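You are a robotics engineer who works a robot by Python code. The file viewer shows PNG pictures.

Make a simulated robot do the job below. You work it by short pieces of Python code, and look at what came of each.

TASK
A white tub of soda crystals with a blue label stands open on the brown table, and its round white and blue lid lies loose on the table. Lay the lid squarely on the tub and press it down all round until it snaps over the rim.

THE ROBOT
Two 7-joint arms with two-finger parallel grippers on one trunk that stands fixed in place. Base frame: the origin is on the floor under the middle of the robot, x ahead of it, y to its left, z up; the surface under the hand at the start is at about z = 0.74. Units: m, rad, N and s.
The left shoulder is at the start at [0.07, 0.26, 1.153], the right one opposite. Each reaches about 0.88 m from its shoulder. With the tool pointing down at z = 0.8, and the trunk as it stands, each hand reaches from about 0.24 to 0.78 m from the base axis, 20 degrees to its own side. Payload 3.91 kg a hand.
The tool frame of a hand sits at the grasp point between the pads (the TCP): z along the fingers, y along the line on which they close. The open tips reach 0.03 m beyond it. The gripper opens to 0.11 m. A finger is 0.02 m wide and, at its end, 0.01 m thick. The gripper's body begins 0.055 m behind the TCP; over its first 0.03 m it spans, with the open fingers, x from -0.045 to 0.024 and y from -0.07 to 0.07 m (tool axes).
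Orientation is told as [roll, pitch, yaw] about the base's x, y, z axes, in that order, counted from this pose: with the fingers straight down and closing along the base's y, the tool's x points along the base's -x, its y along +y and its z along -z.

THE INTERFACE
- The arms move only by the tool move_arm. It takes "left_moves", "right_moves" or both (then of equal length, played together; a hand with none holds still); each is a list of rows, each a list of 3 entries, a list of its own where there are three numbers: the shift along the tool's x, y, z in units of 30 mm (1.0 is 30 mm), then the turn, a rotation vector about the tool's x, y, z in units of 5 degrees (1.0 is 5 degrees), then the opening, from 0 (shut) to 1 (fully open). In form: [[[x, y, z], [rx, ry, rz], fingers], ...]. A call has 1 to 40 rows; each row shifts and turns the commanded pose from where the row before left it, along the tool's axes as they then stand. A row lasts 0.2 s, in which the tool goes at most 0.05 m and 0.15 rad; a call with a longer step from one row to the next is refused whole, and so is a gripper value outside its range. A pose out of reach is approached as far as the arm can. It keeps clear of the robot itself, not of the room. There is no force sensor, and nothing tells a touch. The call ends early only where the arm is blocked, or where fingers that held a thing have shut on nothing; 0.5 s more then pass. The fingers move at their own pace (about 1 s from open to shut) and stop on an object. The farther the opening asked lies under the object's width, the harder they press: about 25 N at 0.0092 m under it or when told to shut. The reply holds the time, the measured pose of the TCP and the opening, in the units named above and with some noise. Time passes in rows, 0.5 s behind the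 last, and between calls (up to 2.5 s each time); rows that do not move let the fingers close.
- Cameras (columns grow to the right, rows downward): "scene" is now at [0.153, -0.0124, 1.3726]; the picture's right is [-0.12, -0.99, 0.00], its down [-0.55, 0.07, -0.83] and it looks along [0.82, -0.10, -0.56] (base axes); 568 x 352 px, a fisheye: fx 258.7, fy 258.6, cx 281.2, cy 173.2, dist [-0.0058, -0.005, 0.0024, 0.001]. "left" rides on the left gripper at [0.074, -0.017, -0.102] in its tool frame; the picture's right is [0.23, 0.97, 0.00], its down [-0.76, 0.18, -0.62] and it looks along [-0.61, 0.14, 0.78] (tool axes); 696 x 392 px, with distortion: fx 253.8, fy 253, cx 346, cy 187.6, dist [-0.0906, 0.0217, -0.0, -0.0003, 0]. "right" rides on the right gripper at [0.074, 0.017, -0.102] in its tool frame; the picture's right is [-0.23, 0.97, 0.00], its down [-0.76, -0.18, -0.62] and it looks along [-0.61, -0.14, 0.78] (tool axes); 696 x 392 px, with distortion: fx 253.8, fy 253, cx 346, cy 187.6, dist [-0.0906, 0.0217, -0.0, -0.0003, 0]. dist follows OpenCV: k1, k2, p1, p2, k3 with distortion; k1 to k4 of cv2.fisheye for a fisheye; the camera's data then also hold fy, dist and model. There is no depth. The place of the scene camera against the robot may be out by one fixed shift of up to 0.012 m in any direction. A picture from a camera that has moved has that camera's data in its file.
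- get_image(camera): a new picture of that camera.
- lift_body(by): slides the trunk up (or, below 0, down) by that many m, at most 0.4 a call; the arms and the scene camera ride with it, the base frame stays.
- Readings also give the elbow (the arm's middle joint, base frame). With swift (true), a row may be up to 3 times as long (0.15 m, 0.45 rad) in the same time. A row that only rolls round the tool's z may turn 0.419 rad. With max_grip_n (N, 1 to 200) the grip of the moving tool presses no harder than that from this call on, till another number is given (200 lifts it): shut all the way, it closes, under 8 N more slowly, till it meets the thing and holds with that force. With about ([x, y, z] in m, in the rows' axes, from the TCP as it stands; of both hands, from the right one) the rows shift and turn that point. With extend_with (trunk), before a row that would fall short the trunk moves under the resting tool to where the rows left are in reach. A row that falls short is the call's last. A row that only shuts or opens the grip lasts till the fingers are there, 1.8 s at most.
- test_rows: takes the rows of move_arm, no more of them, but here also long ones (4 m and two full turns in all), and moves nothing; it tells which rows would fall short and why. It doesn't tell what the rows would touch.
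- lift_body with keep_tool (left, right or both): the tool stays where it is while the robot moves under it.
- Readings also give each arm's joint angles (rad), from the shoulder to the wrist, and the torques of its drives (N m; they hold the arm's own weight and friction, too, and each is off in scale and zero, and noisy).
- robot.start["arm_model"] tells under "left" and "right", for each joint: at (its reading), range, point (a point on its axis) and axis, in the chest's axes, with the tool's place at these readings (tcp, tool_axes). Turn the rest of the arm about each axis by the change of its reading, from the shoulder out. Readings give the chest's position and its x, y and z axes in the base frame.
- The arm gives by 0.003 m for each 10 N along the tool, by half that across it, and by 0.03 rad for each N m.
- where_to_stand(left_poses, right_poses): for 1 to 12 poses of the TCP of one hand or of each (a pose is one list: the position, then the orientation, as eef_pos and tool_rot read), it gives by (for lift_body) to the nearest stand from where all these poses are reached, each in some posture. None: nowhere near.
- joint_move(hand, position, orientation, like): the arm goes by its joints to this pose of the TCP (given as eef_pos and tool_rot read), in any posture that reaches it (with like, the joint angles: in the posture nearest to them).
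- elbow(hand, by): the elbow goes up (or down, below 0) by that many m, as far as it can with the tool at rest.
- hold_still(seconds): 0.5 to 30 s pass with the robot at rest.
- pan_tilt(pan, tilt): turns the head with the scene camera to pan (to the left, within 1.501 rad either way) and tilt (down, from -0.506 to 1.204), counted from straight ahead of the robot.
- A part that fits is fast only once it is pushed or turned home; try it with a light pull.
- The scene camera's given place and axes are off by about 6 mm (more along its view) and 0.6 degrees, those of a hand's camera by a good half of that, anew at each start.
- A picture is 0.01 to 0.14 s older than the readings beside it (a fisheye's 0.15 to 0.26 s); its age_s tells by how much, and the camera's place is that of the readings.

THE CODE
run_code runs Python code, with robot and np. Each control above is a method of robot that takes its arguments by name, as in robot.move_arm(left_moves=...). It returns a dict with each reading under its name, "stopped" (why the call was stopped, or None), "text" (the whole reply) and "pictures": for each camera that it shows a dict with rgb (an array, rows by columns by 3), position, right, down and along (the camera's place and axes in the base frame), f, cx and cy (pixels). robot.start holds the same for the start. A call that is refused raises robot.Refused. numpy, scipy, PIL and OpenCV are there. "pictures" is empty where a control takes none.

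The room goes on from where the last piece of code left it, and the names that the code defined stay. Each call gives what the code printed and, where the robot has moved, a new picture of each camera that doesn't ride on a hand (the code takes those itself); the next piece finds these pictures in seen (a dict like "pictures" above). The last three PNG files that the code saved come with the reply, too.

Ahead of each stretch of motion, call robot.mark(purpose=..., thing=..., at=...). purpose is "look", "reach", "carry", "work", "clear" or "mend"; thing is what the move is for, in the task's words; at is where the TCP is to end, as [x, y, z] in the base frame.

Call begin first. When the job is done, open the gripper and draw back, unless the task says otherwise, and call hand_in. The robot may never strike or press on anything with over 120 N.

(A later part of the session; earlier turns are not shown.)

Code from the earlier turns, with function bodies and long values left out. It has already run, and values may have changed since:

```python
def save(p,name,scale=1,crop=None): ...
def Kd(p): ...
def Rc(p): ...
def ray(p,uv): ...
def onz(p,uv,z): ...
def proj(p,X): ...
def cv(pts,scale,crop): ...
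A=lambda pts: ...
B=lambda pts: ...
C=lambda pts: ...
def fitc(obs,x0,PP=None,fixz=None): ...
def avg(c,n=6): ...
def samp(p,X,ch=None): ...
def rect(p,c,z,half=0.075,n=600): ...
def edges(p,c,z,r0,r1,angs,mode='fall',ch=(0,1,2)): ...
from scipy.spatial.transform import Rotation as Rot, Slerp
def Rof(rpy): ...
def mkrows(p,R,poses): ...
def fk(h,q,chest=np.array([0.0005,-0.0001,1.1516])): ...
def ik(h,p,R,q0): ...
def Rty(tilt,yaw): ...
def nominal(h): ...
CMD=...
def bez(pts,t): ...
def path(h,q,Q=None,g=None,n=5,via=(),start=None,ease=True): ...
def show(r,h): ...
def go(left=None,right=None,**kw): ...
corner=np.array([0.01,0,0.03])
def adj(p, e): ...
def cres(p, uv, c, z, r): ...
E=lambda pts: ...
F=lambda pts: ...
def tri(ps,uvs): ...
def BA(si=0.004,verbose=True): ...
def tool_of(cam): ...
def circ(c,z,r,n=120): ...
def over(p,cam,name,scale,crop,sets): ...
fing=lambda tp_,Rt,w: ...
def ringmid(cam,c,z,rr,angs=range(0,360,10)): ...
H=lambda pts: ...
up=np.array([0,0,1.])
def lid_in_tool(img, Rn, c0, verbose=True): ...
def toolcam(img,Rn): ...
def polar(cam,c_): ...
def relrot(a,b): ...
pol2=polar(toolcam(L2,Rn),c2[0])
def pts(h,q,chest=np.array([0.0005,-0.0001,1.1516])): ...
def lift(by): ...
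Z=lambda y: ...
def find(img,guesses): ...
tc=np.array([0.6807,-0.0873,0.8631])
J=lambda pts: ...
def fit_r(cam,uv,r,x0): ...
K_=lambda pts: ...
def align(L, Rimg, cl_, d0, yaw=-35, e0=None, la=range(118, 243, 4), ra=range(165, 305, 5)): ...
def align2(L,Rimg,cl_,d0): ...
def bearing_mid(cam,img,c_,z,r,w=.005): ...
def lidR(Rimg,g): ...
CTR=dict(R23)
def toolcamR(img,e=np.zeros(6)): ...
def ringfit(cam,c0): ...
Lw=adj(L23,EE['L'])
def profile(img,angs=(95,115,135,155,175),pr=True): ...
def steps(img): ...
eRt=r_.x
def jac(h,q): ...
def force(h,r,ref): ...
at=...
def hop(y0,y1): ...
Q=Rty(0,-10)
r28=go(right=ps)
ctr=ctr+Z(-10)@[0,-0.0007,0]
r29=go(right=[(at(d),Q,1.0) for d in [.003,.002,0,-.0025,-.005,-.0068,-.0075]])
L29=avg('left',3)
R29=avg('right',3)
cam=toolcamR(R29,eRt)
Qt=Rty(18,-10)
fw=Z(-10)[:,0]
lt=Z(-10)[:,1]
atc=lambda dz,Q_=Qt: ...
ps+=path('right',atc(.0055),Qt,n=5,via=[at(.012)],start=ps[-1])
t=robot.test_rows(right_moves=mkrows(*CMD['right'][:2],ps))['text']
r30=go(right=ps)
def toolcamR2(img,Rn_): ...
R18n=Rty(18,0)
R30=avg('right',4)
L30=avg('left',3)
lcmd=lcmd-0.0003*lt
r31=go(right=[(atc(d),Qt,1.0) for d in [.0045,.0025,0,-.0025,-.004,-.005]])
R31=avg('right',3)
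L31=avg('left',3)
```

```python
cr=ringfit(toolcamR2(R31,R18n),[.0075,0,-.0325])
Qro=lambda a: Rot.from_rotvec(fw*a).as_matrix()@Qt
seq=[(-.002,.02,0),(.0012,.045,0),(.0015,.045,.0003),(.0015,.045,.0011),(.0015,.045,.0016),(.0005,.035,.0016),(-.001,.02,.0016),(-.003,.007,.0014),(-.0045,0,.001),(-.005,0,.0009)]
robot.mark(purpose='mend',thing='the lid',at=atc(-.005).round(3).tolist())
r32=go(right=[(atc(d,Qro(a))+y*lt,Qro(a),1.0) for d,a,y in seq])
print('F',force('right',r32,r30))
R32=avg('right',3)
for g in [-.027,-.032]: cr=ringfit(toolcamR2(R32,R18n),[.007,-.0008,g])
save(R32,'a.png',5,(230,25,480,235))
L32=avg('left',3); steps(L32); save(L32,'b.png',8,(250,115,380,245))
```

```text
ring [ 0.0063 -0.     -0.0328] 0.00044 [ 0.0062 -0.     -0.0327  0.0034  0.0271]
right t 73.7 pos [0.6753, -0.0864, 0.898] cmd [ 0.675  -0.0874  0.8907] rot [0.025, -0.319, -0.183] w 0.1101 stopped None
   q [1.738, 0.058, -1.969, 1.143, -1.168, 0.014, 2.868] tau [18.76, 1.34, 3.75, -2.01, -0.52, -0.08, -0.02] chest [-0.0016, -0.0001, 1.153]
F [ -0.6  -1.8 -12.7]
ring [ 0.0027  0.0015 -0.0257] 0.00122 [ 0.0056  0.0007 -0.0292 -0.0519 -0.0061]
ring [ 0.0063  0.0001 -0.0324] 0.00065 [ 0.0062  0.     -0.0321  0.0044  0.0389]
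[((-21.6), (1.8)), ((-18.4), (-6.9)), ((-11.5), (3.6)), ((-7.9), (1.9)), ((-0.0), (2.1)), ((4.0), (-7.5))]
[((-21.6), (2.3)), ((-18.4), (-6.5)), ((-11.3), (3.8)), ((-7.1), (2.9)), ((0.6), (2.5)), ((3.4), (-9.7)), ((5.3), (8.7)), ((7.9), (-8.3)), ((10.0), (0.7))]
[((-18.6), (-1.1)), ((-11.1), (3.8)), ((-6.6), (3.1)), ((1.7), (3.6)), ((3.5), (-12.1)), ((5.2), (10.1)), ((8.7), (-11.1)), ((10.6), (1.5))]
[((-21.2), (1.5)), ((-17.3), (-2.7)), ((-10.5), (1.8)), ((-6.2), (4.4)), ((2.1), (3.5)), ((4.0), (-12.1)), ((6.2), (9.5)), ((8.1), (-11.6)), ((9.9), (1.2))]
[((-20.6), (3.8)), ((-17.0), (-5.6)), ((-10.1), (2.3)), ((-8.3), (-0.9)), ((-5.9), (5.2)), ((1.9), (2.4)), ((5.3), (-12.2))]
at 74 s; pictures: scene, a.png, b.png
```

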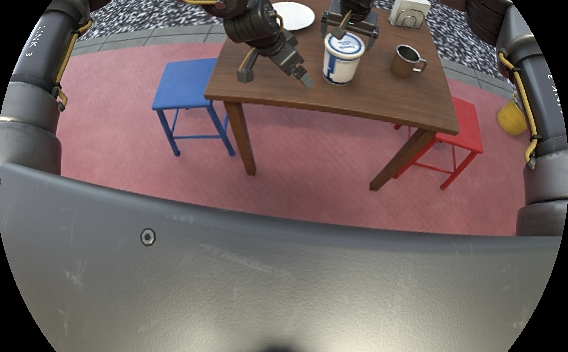

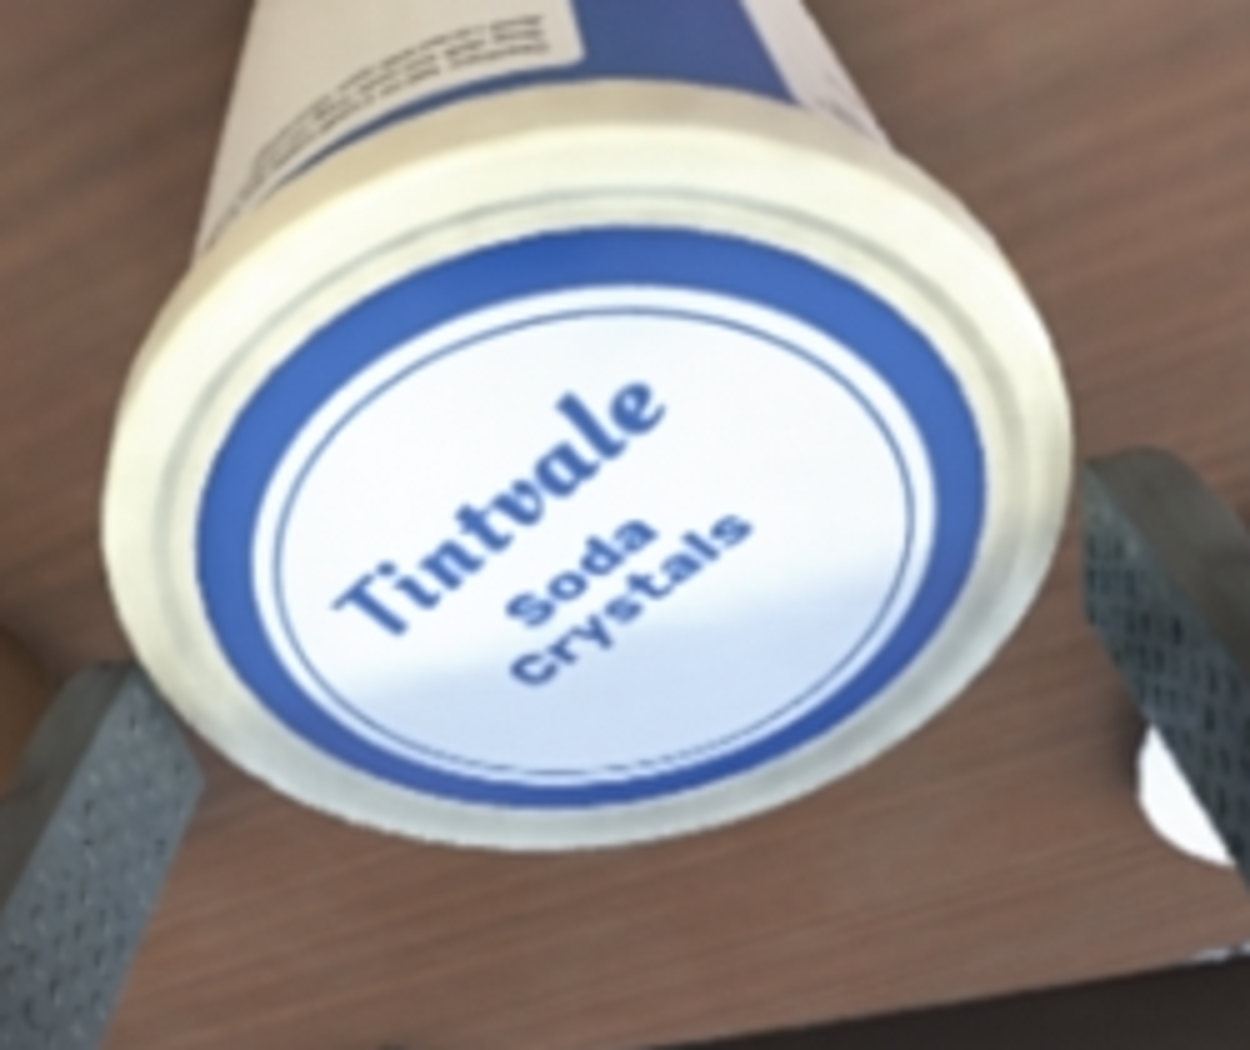

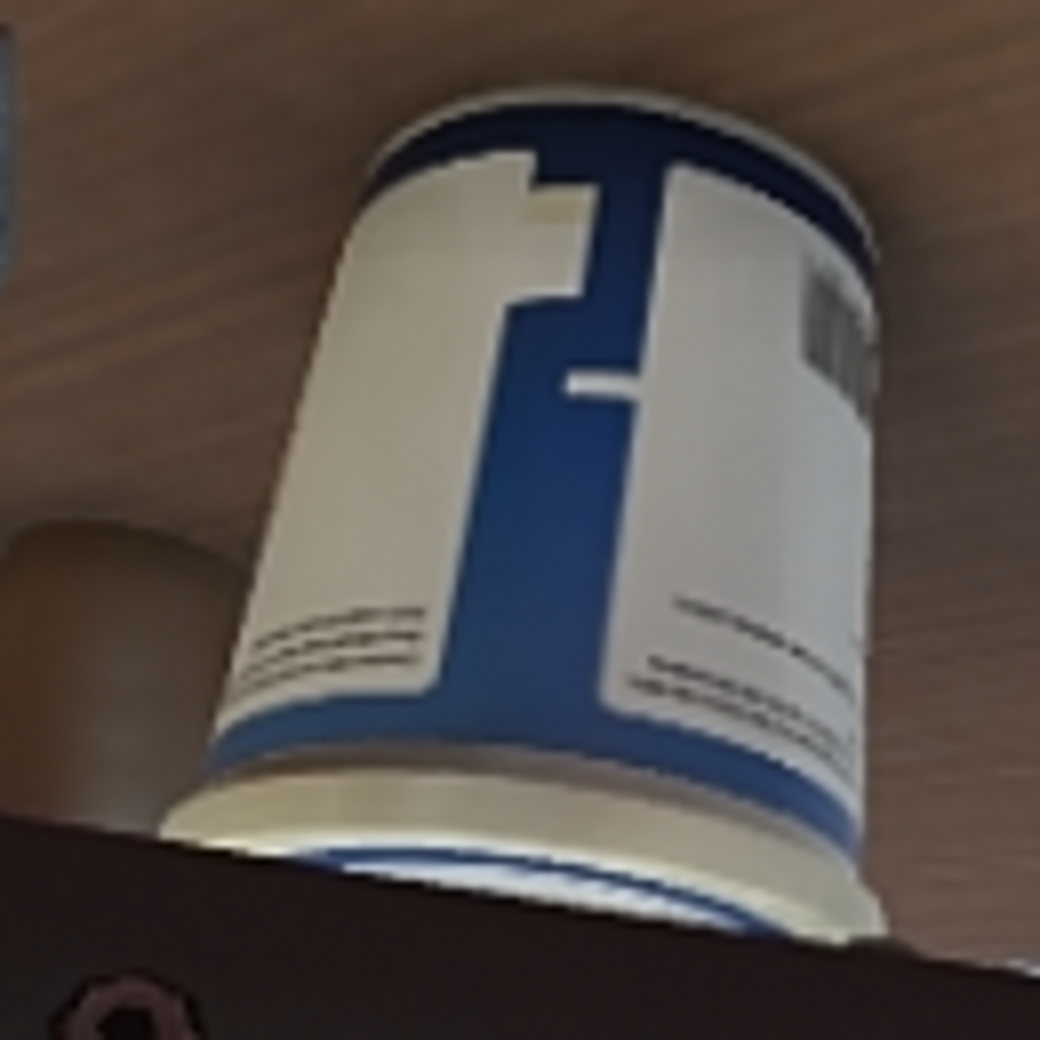

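```python
seq=[(-.002,0,.0004),(.003,0,0),(.0065,.002,-.0003),(.0075,.008,-.0004),(.0065,.014,-.0004),(.004,.0172,-.0004),(.001,.0175,-.0004),(-.002,.0175,-.0004),(-.004,.0175,-.0004)]
ps=[(atc(d)+f_*fw+y*lt,Qt,1.0) for d,f_,y in seq]
robot.mark(purpose='mend',thing='the lid',at=ps[-1][0].round(3).tolist())
r33=go(right=ps)
print('F',force('right',r33,r30))
R33=avg('right',3); cr33=ringfit(toolcamR2(R33,R18n),[-.0107,0,-.0275]); save(R33,'a.png',5,(230,5,480,235))
L33=avg('left',3); steps(L33); save(L33,'b.png',8,(250,115,380,245))
```

```text
right t 75.9 pos [0.6919, -0.0911, 0.8996] cmd [ 0.692  -0.0917  0.8917] rot [0.025, -0.319, -0.183] w 0.1101 stopped None
   q [1.738, 0.03, -2.009, 1.049, -1.14, 0.065, 2.813] tau [19.3, 1.36, 3.86, -1.37, -0.41, 0.03, -0.08] chest [-0.0012, -0.0005, 1.1532]
F [ -2.   -2.1 -11.2]
ring [-0.0105  0.0008 -0.0329] 0.00043 [-0.0107  0.001  -0.0325  0.0074  0.0317]
[((-21.5), (2.6)), ((-18.0), (-7.0)), ((-11.2), (3.6)), ((-7.5), (1.9)), ((0.3), (1.8)), ((4.4), (-7.3))]
[((-21.5), (2.9)), ((-18.2), (-6.6)), ((-10.9), (3.7)), ((-6.8), (2.8)), ((1.1), (2.5)), ((3.8), (-9.7)), ((5.6), (8.3)), ((7.8), (-8.0)), ((10.0), (0.7))]
[((-18.1), (-1.1)), ((-10.8), (3.4)), ((-6.2), (3.9)), ((2.0), (2.8)), ((3.8), (-12.3)), ((5.5), (9.8)), ((8.8), (-11.1)), ((10.6), (1.4))]
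[((-21.1), (1.3)), ((-17.2), (-2.7)), ((-10.2), (2.1)), ((-6.0), (5.8)), ((-4.3), (-0.8)), ((2.3), (3.1)), ((4.2), (-13.7)), ((6.2), (12.9)), ((8.0), (-12.4)), ((9.9), (1.1))]
[((-20.6), (3.8)), ((-17.0), (-5.5)), ((-10.0), (2.4)), ((-8.2), (-1.3)), ((-5.9), (5.6)), ((1.9), (2.3)), ((5.3), (-12.4)), ((7.0), (1.0))]
at 76 s; pictures: scene, a.png, b.png
```

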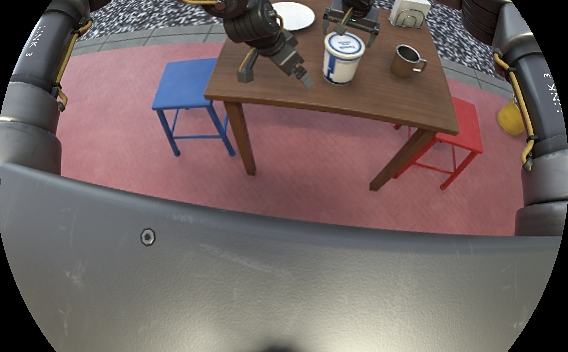

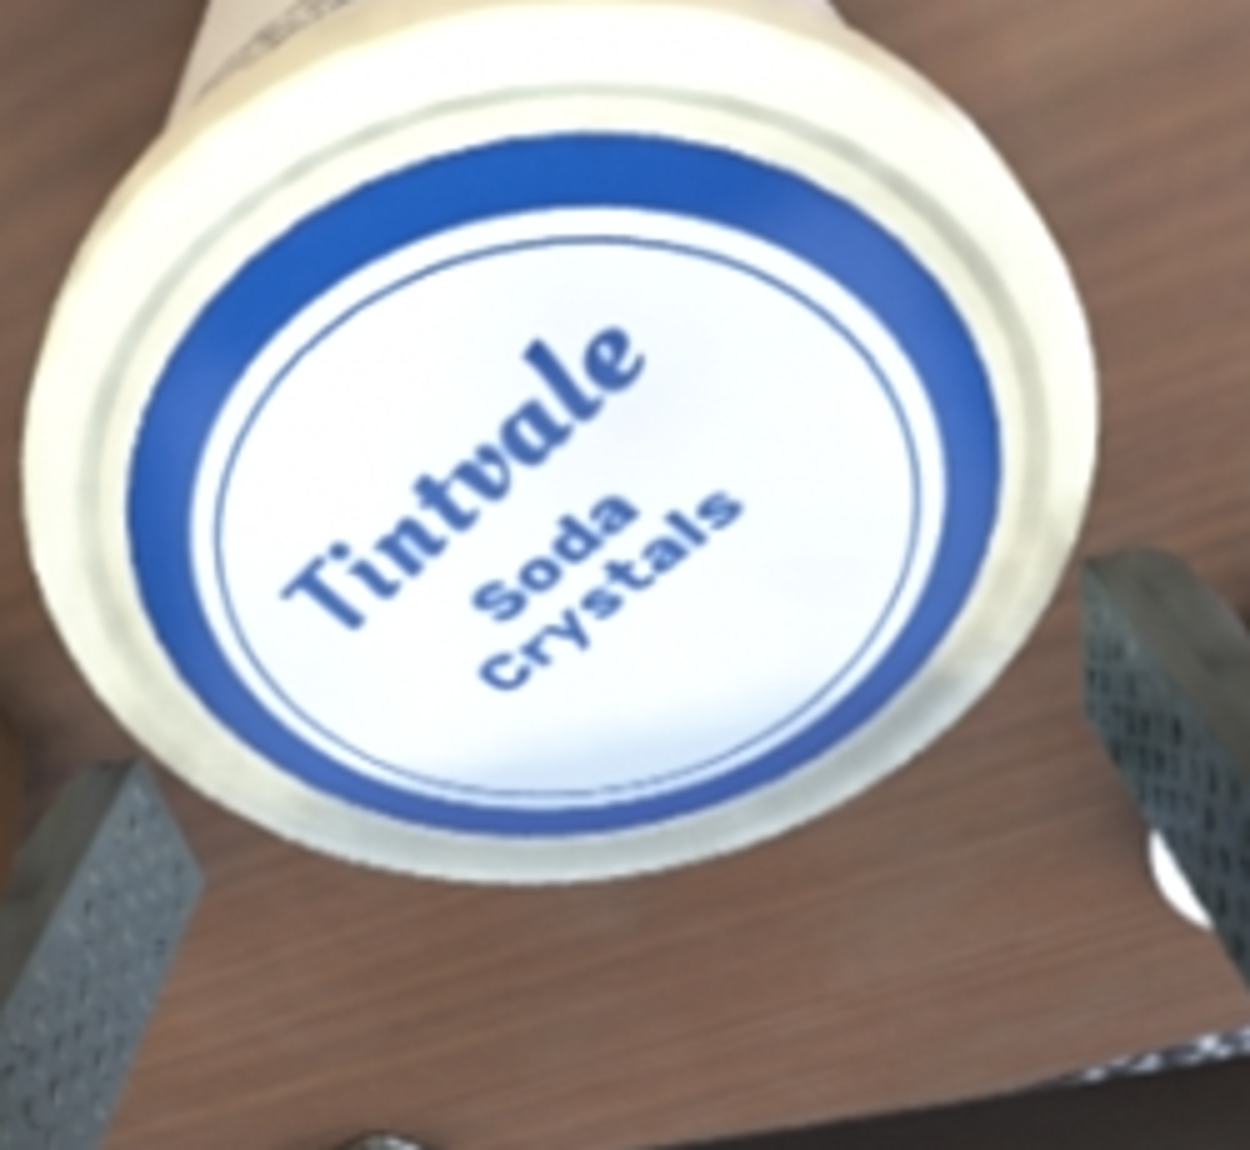

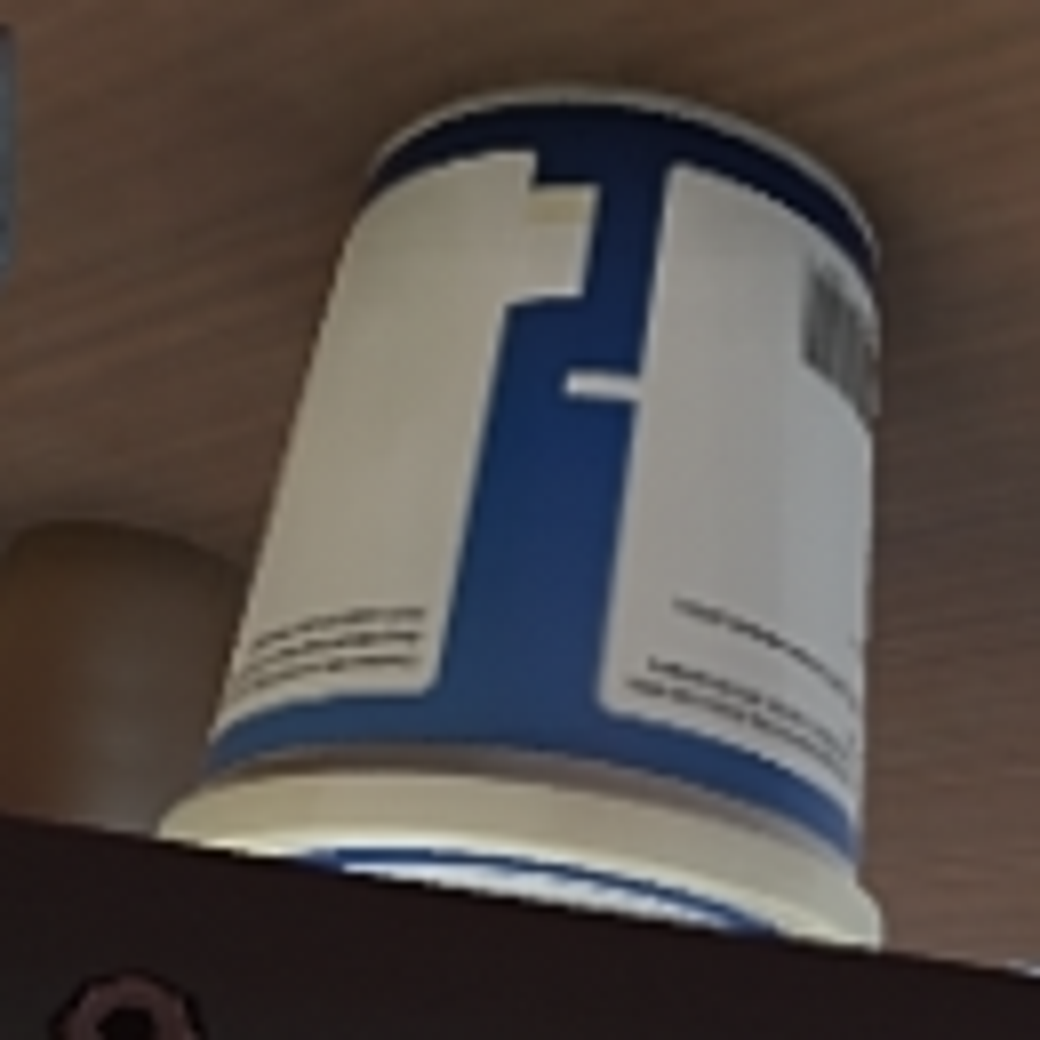

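```python
seq=[(0,.0175,-.0004),(.0045,.018,-.0003),(.0055,.021,0),(.004,.0228,.0002),(.001,.023,.0002),(-.002,.0225,.0002),(-.004,.0215,.0002),(-.0045,.020,.0002)]
ps=[(atc(d)+f_*fw+y*lt,Qt,1.0) for d,f_,y in seq]
robot.mark(purpose='mend',thing='the lid',at=ps[-1][0].round(3).tolist())
r34=go(right=ps)
print('F',force('right',r34,r30))
R34=avg('right',3); cr34=ringfit(toolcamR2(R34,R18n),[-.0135,0,-.027]); save(R34,'a.png',5,(220,0,480,235))
L34=avg('left',3); steps(L34); save(L34,'b.png',8,(250,115,380,245))
```

```text
right t 78.0 pos [0.6948, -0.0898, 0.8921] cmd [ 0.6946 -0.0916  0.8912] rot [0.002, -0.313, -0.177] w 0.1101 stopped None
   q [1.724, 0.005, -2.019, 1.004, -1.152, 0.075, 2.793] tau [27.53, 1.58, 6.78, -3.34, 0.29, -0.34, 0.17] chest [0.0008, 0.0008, 1.153]
F [-1.2 -1.3  1.9]
ring [-0.0134  0.0001 -0.0253] 6e-05 [-0.0133  0.     -0.0255 -0.0034 -0.0023]
[((-20.7), (3.1)), ((-16.8), (-6.9)), ((-10.0), (3.9)), ((-6.2), (1.8)), ((1.8), (2.1)), ((5.0), (-7.6))]
[((-21.1), (3.4)), ((-17.4), (-7.1)), ((-10.3), (4.0)), ((-6.0), (2.4)), ((2.1), (2.8)), ((4.6), (-9.2)), ((6.2), (5.9)), ((8.0), (-7.2))]
[((-17.8), (-1.7)), ((-10.5), (3.6)), ((-5.9), (4.1)), ((2.3), (2.4)), ((4.3), (-11.7)), ((5.9), (9.6)), ((8.8), (-11.4)), ((10.5), (1.5))]
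[((-21.1), (0.8)), ((-17.6), (-2.0)), ((-10.6), (2.2)), ((-6.0), (5.4)), ((2.1), (3.1)), ((4.2), (-13.4)), ((6.0), (11.2)), ((8.0), (-12.1)), ((9.9), (1.2))]
[((-21.4), (4.8)), ((-17.4), (-5.9)), ((-10.6), (2.6)), ((-8.6), (-0.7)), ((-6.3), (4.7)), ((1.3), (2.3)), ((4.7), (-11.5))]
at 78 s; pictures: scene, a.png, b.png
```

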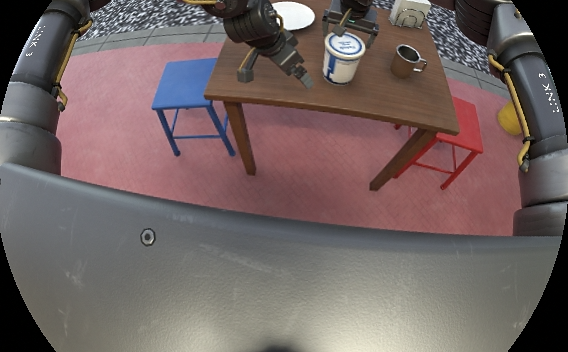

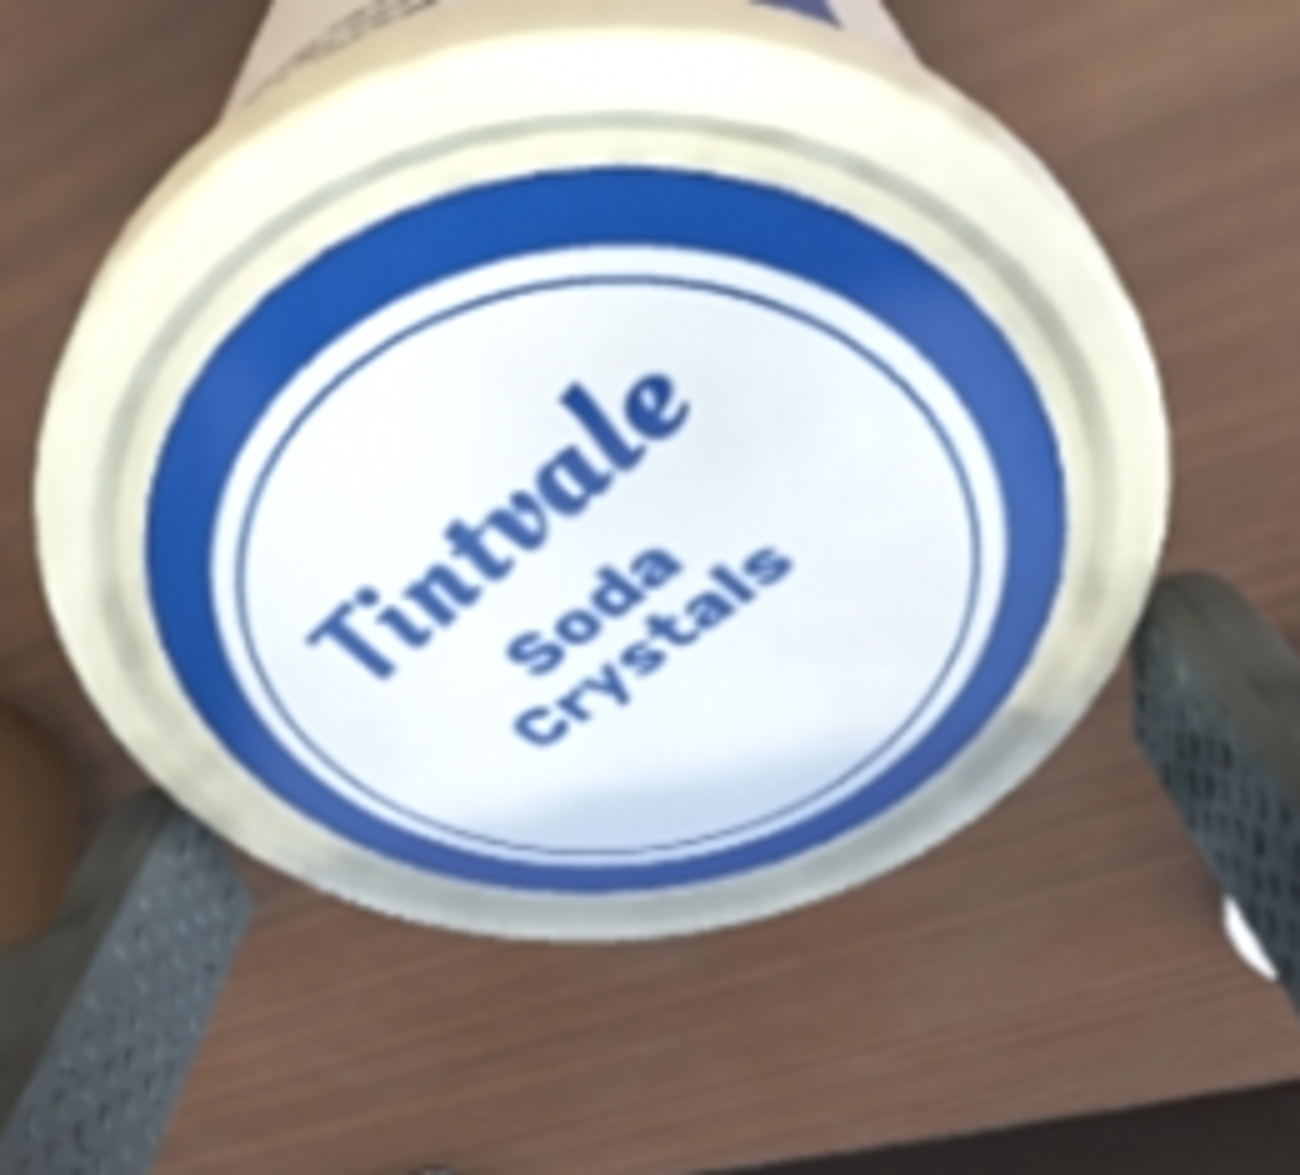

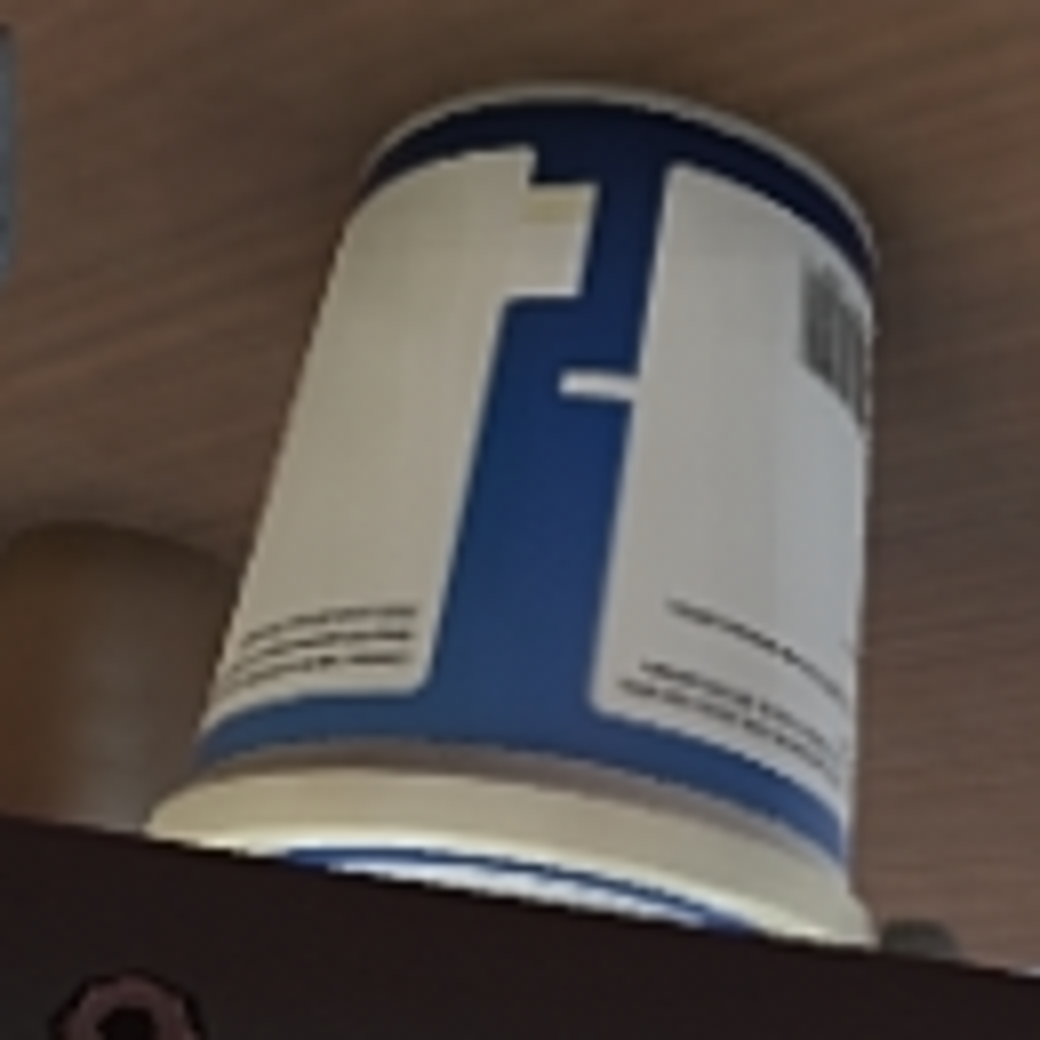

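```python
b=CMD['right'][0]-0.002*fw; gq=0.1048/0.11
ps=[(b,Qt,1.0)]+[(b,Qt,gq)]*2+[(b+d*up,Qt,gq) for d in [.001,.0025,.004]]
robot.mark(purpose='work',thing='the lid',at=ps[-1][0].round(3).tolist())
r35=go(right=ps,max_grip_n=10)
print('F',force('right',r35,r34))
L35=avg('left',2); steps(L35); save(L35,'b.png',8,(250,115,380,245))
R35=avg('right',1); cr35=ringfit(toolcamR2(R35,R18n),cr34+[.002,0,0]); save(R35,'a.png',5,(220,0,480,235))
```

```text
right t 79.9 pos [0.6923, -0.0917, 0.8943] cmd [ 0.6926 -0.0912  0.8952] rot [0.002, -0.313, -0.177] w 0.1078 stopped None
   q [1.73, 0.01, -2.012, 1.014, -1.159, 0.072, 2.796] tau [29.86, 0.35, 6.96, -3.78, 0.44, -0.41, 0.1] chest [0.0012, 0.0006, 1.153]
F [-0.1  1.1  3.4]
[((-21.3), (1.7)), ((-19.8), (-1.8)), ((-17.9), (2.5)), ((-14.3), (-4.8)), ((-7.3), (3.5)), ((-4.0), (1.2)), ((3.0), (1.5)), ((5.4), (-7.1))]
[((-21.2), (-2.5)), ((-19.5), (3.2)), ((-15.9), (-6.2)), ((-8.9), (3.3)), ((-5.0), (2.3)), ((2.8), (2.0)), ((6.2), (-6.2))]
[((-16.9), (-2.0)), ((-9.9), (3.3)), ((-5.8), (3.6)), ((1.8), (2.4)), ((4.7), (-10.5)), ((6.5), (9.1)), ((8.8), (-10.1)), ((10.6), (1.5))]
[((-18.0), (-1.8)), ((-10.7), (2.3)), ((-8.3), (-0.7)), ((-6.6), (5.6)), ((1.0), (3.0)), ((4.1), (-11.2)), ((6.0), (10.6)), ((8.1), (-10.9)), ((9.9), (1.1))]
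[((-21.5), (4.3)), ((-17.7), (-5.2)), ((-11.2), (1.9)), ((-7.1), (5.3)), ((-5.4), (-0.7)), ((0.4), (2.2)), ((4.3), (-9.4)), ((6.7), (-0.7))]
ring [-0.0148 -0.0002 -0.0229] 0.00052 [-0.0129 -0.0009 -0.0263 -0.0568 -0.006 ]
at 80 s; pictures: scene, b.png, a.png
```

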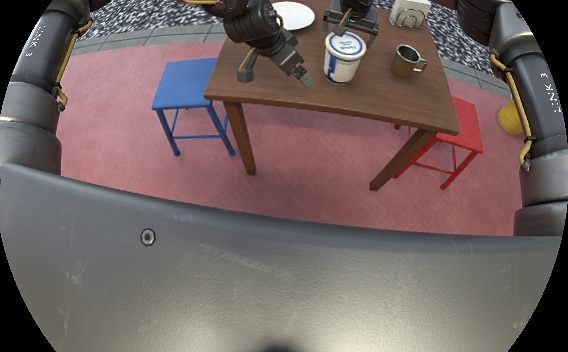

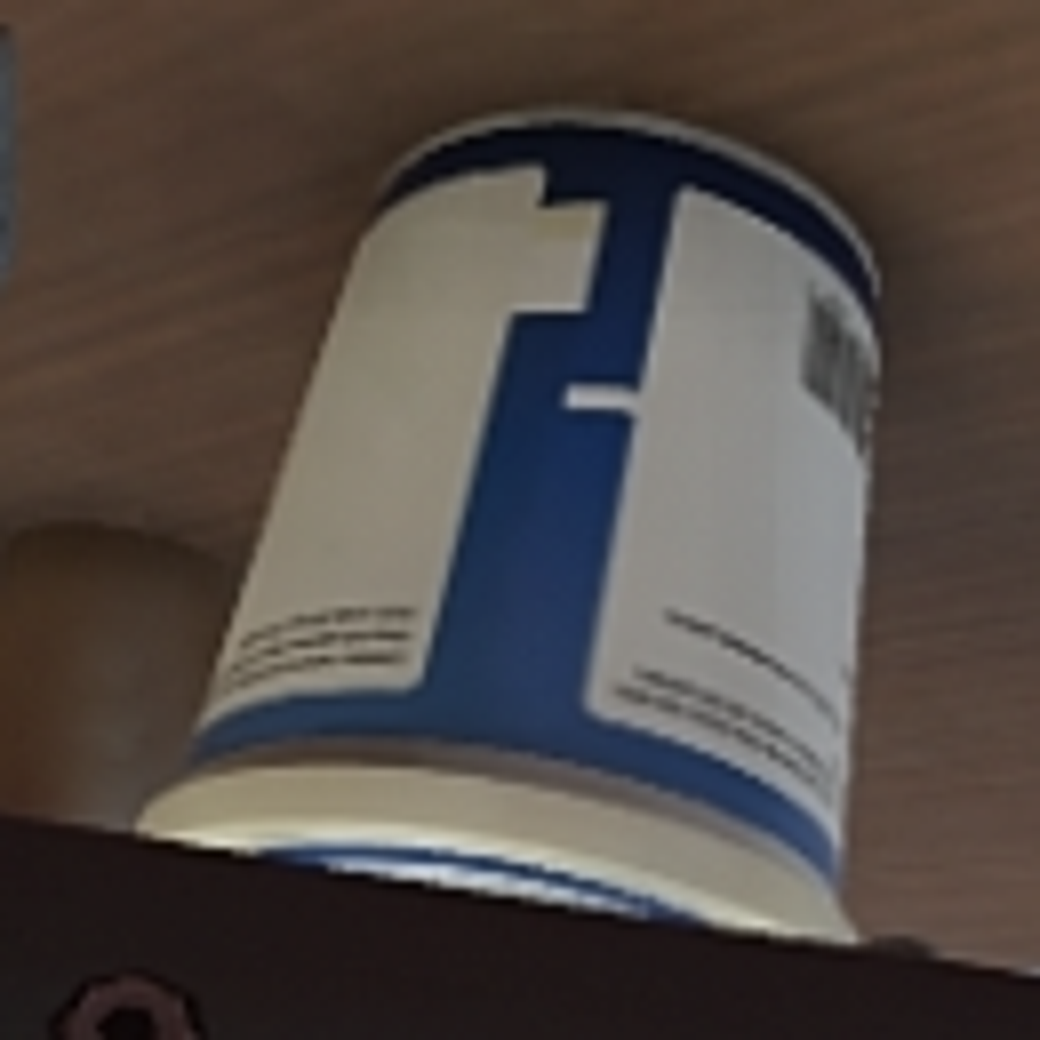

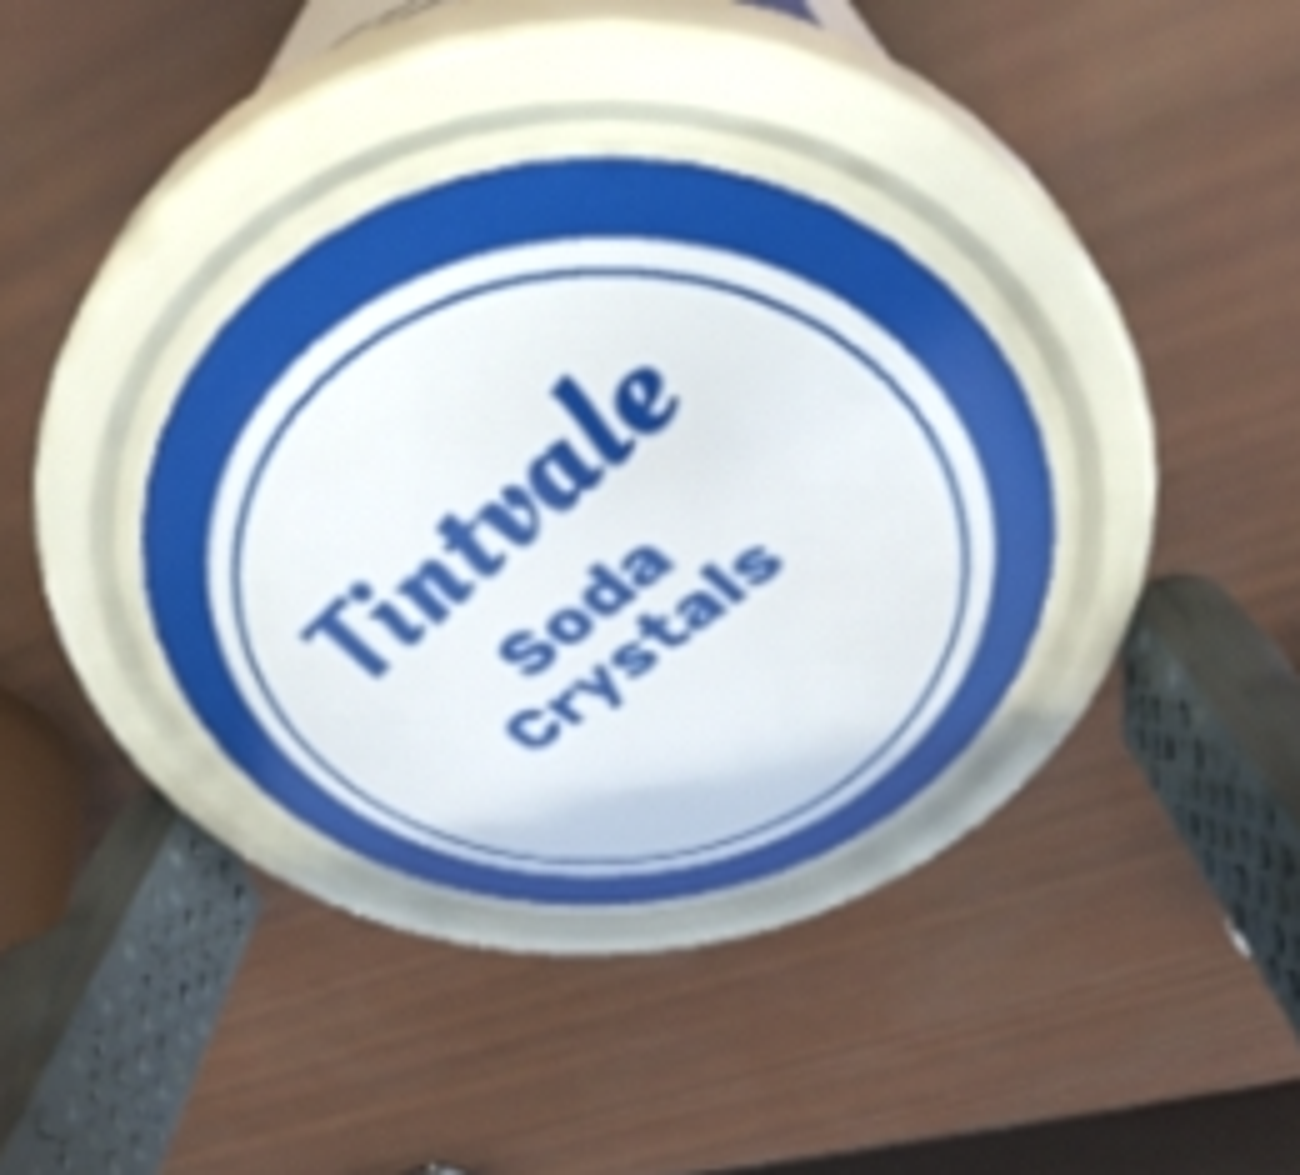

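```python
b=CMD['right'][0]
ps=[(b+f_*fw+d*up,Qt,g) for f_,d,g in [(.002,-.0013,gq),(.0045,-.003,gq),(.006,-.004,gq),(.006,-.004,1),(.008,-.004,1),(.011,-.001,1),(.012,.006,1),(.012,.016,1),(.010,.026,1),(.008,.032,1)]]
robot.mark(purpose='clear',thing='the lid',at=[0.56,-0.25,0.99])
r36=go(right=ps)
L36=avg('left',5); steps(L36); save(L36,'b.png',8,(250,115,380,245))
R36=avg('right',3); save(R36,'a.png',2)
```

```text
right t 82.6 pos [0.7006, -0.093, 0.927] cmd [ 0.7005 -0.0926  0.9272] rot [0.003, -0.314, -0.178] w 0.1102 stopped None
   q [1.787, -0.005, -2.032, 0.976, -1.176, 0.147, 2.773] tau [27.27, 1.32, 6.14, -4.49, 0.31, -0.26, 0.13] chest [-0.0004, 0.0006, 1.1521]
[((-18.6), (-3.7)), ((-16.9), (3.1)), ((-15.4), (-2.1)), ((-13.6), (3.2)), ((-10.5), (-4.9)), ((-4.0), (3.4)), ((0.4), (2.1)), ((5.2), (-5.6))]
[((-9.2), (-1.3)), ((-2.1), (3.0)), ((2.3), (3.8)), ((5.4), (0.8)), ((7.8), (-7.2))]
[((-16.8), (-1.7)), ((-15.1), (1.7)), ((-13.8), (-1.5)), ((-12.1), (1.8)), ((-10.5), (-2.0)), ((-9.1), (2.1)), ((-6.0), (-3.0)), ((-0.0), (1.4)), ((3.9), (5.0)), ((6.8), (0.7)), ((8.8), (-8.9)), ((10.6), (1.1))]
[((-15.0), (-1.5)), ((-11.6), (-2.0)), ((-10.4), (1.4)), ((-9.3), (-1.0)), ((-6.9), (1.6)), ((-3.7), (-4.0)), ((2.0), (1.2)), ((6.1), (4.8)), ((8.0), (-7.6))]
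[((5.4), (-3.8))]
at 83 s; pictures: scene, b.png, a.png
```

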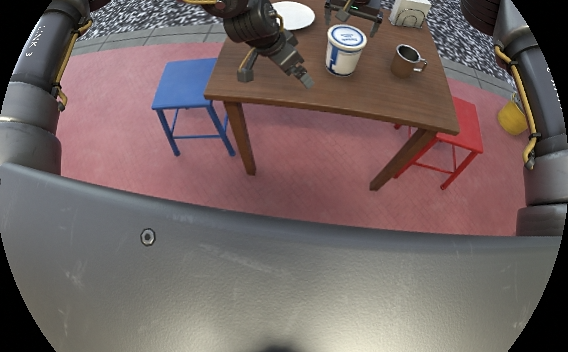

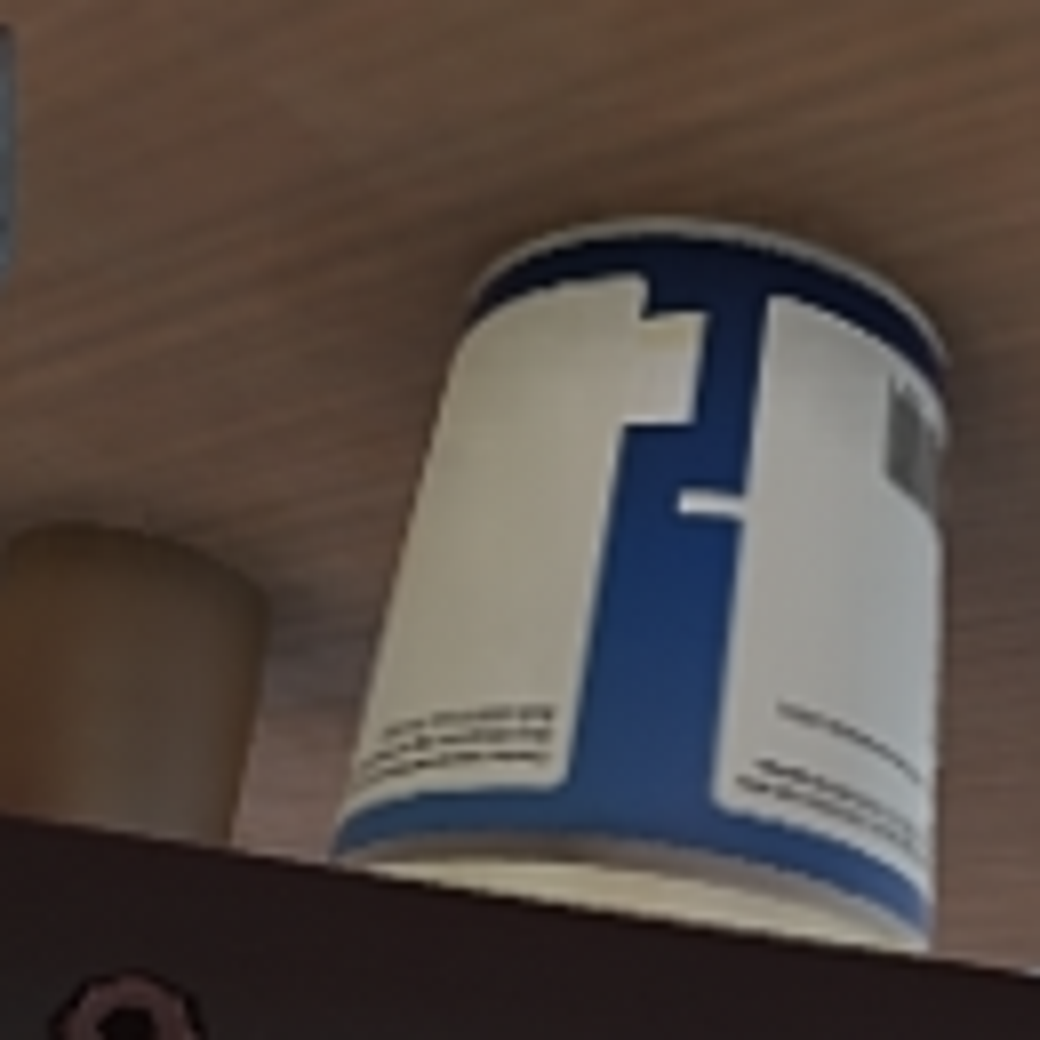

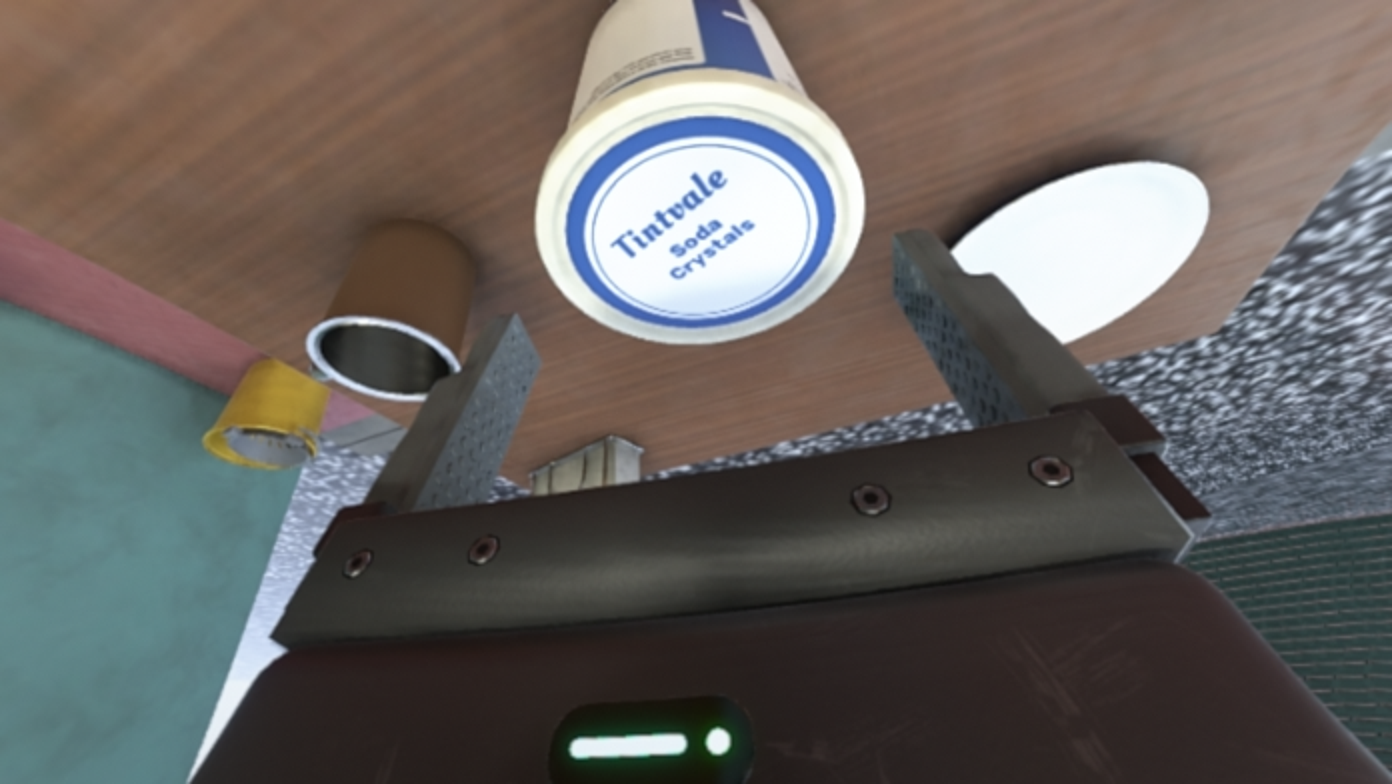

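```python
cam=toolcamR2(R36,R18n); g_=onz(cam,[(699/2,234/2)],-.061)[0]; cr=ringfit(cam,g_); cr=ringfit(cam,cr)
now=CMD['right'][0]+Z(-10)@cr; print('lid now',now,'shift',now-np.array([0.6806,-0.0893,0.8641]))
print('text angle',20.25+relrot(pol2,polar(cam,cr)))
tc0=tc.copy(); tc=tc0+np.r_[(now-np.array([0.6815,-0.0893,0.8641]))[:2],0]
L37=avg('left',5); R37=avg('right',3); ringfit(toolcamR2(R37,R18n),cr)
steps(L36); steps(L37)
over(L37,Lw,'b.png',9,(270,130,385,245),[(circ(tc,.7403,.0456),(255,0,0)),(circ(tc,tc[2]-.0103,.0507),(255,0,0)),(circ(tc,tc[2]-.0055,.0548),(0,255,0))])
S37=avg('scene',3); save(S37,'c.png',10,(290,0,390,100))
save(R37,'a.png',6,(255,0,445,185))
```

```text
ring [ 0.0165  0.0009 -0.0609] 5e-05 [ 0.0166  0.0009 -0.0611 -0.0024  0.0004]
ring [ 0.0165  0.0009 -0.0609] 6e-05 [ 0.0166  0.0009 -0.0611 -0.0025  0.0004]
lid now [ 0.71689441 -0.0946003   0.86636198] shift [ 0.03629441 -0.0053003   0.00226198]
text angle 30.0
ring [ 0.0164  0.0009 -0.0608] 5e-05 [ 0.0166  0.0009 -0.061  -0.0024  0.0004]
[((-21.5), (-1.6)), ((-19.7), (2.3)), ((-16.0), (-5.8)), ((-9.2), (3.7)), ((-5.3), (1.4)), ((-2.6), (-5.5))]
[((-21.6), (-1.8)), ((-20.2), (3.3)), ((-16.6), (-5.7)), ((-9.7), (4.2)), ((-5.1), (2.3)), ((-2.3), (0.8)), ((-0.2), (-6.9))]
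[((-17.0), (-1.3)), ((-9.9), (3.0)), ((-5.2), (3.8)), ((-1.4), (1.0)), ((0.9), (-7.4)), ((3.1), (0.8))]
[((-20.7), (0.9)), ((-17.1), (-2.3)), ((-9.9), (1.6)), ((-5.3), (6.4)), ((-3.6), (-0.9)), ((-2.2), (0.7)), ((0.2), (-7.1))]
[((-20.8), (4.2)), ((-16.6), (-6.0)), ((-14.6), (0.9)), ((-9.9), (1.8)), ((-5.3), (4.7)), ((-1.7), (-4.6))]
[((-21.5), (-1.5)), ((-19.7), (2.2)), ((-16.0), (-5.4)), ((-9.2), (3.4)), ((-5.2), (1.3)), ((-2.6), (-5.2))]
[((-21.6), (-1.7)), ((-20.2), (3.1)), ((-16.6), (-5.3)), ((-9.7), (3.9)), ((-5.1), (2.2)), ((-2.3), (0.7)), ((-0.2), (-6.4))]
[((-17.0), (-1.2)), ((-9.9), (2.8)), ((-5.2), (3.6)), ((-1.3), (0.9)), ((0.9), (-6.9)), ((3.1), (0.7))]
[((-20.7), (0.8)), ((-17.1), (-2.1)), ((-9.9), (1.5)), ((-5.3), (6.0)), ((-3.6), (-0.9)), ((-2.2), (0.7)), ((0.2), (-6.6))]
[((-20.8), (3.9)), ((-16.6), (-5.6)), ((-14.6), (0.8)), ((-9.9), (1.7)), ((-5.3), (4.4)), ((-1.7), (-4.3))]
at 83 s; pictures: b.png, c.png, a.png
```

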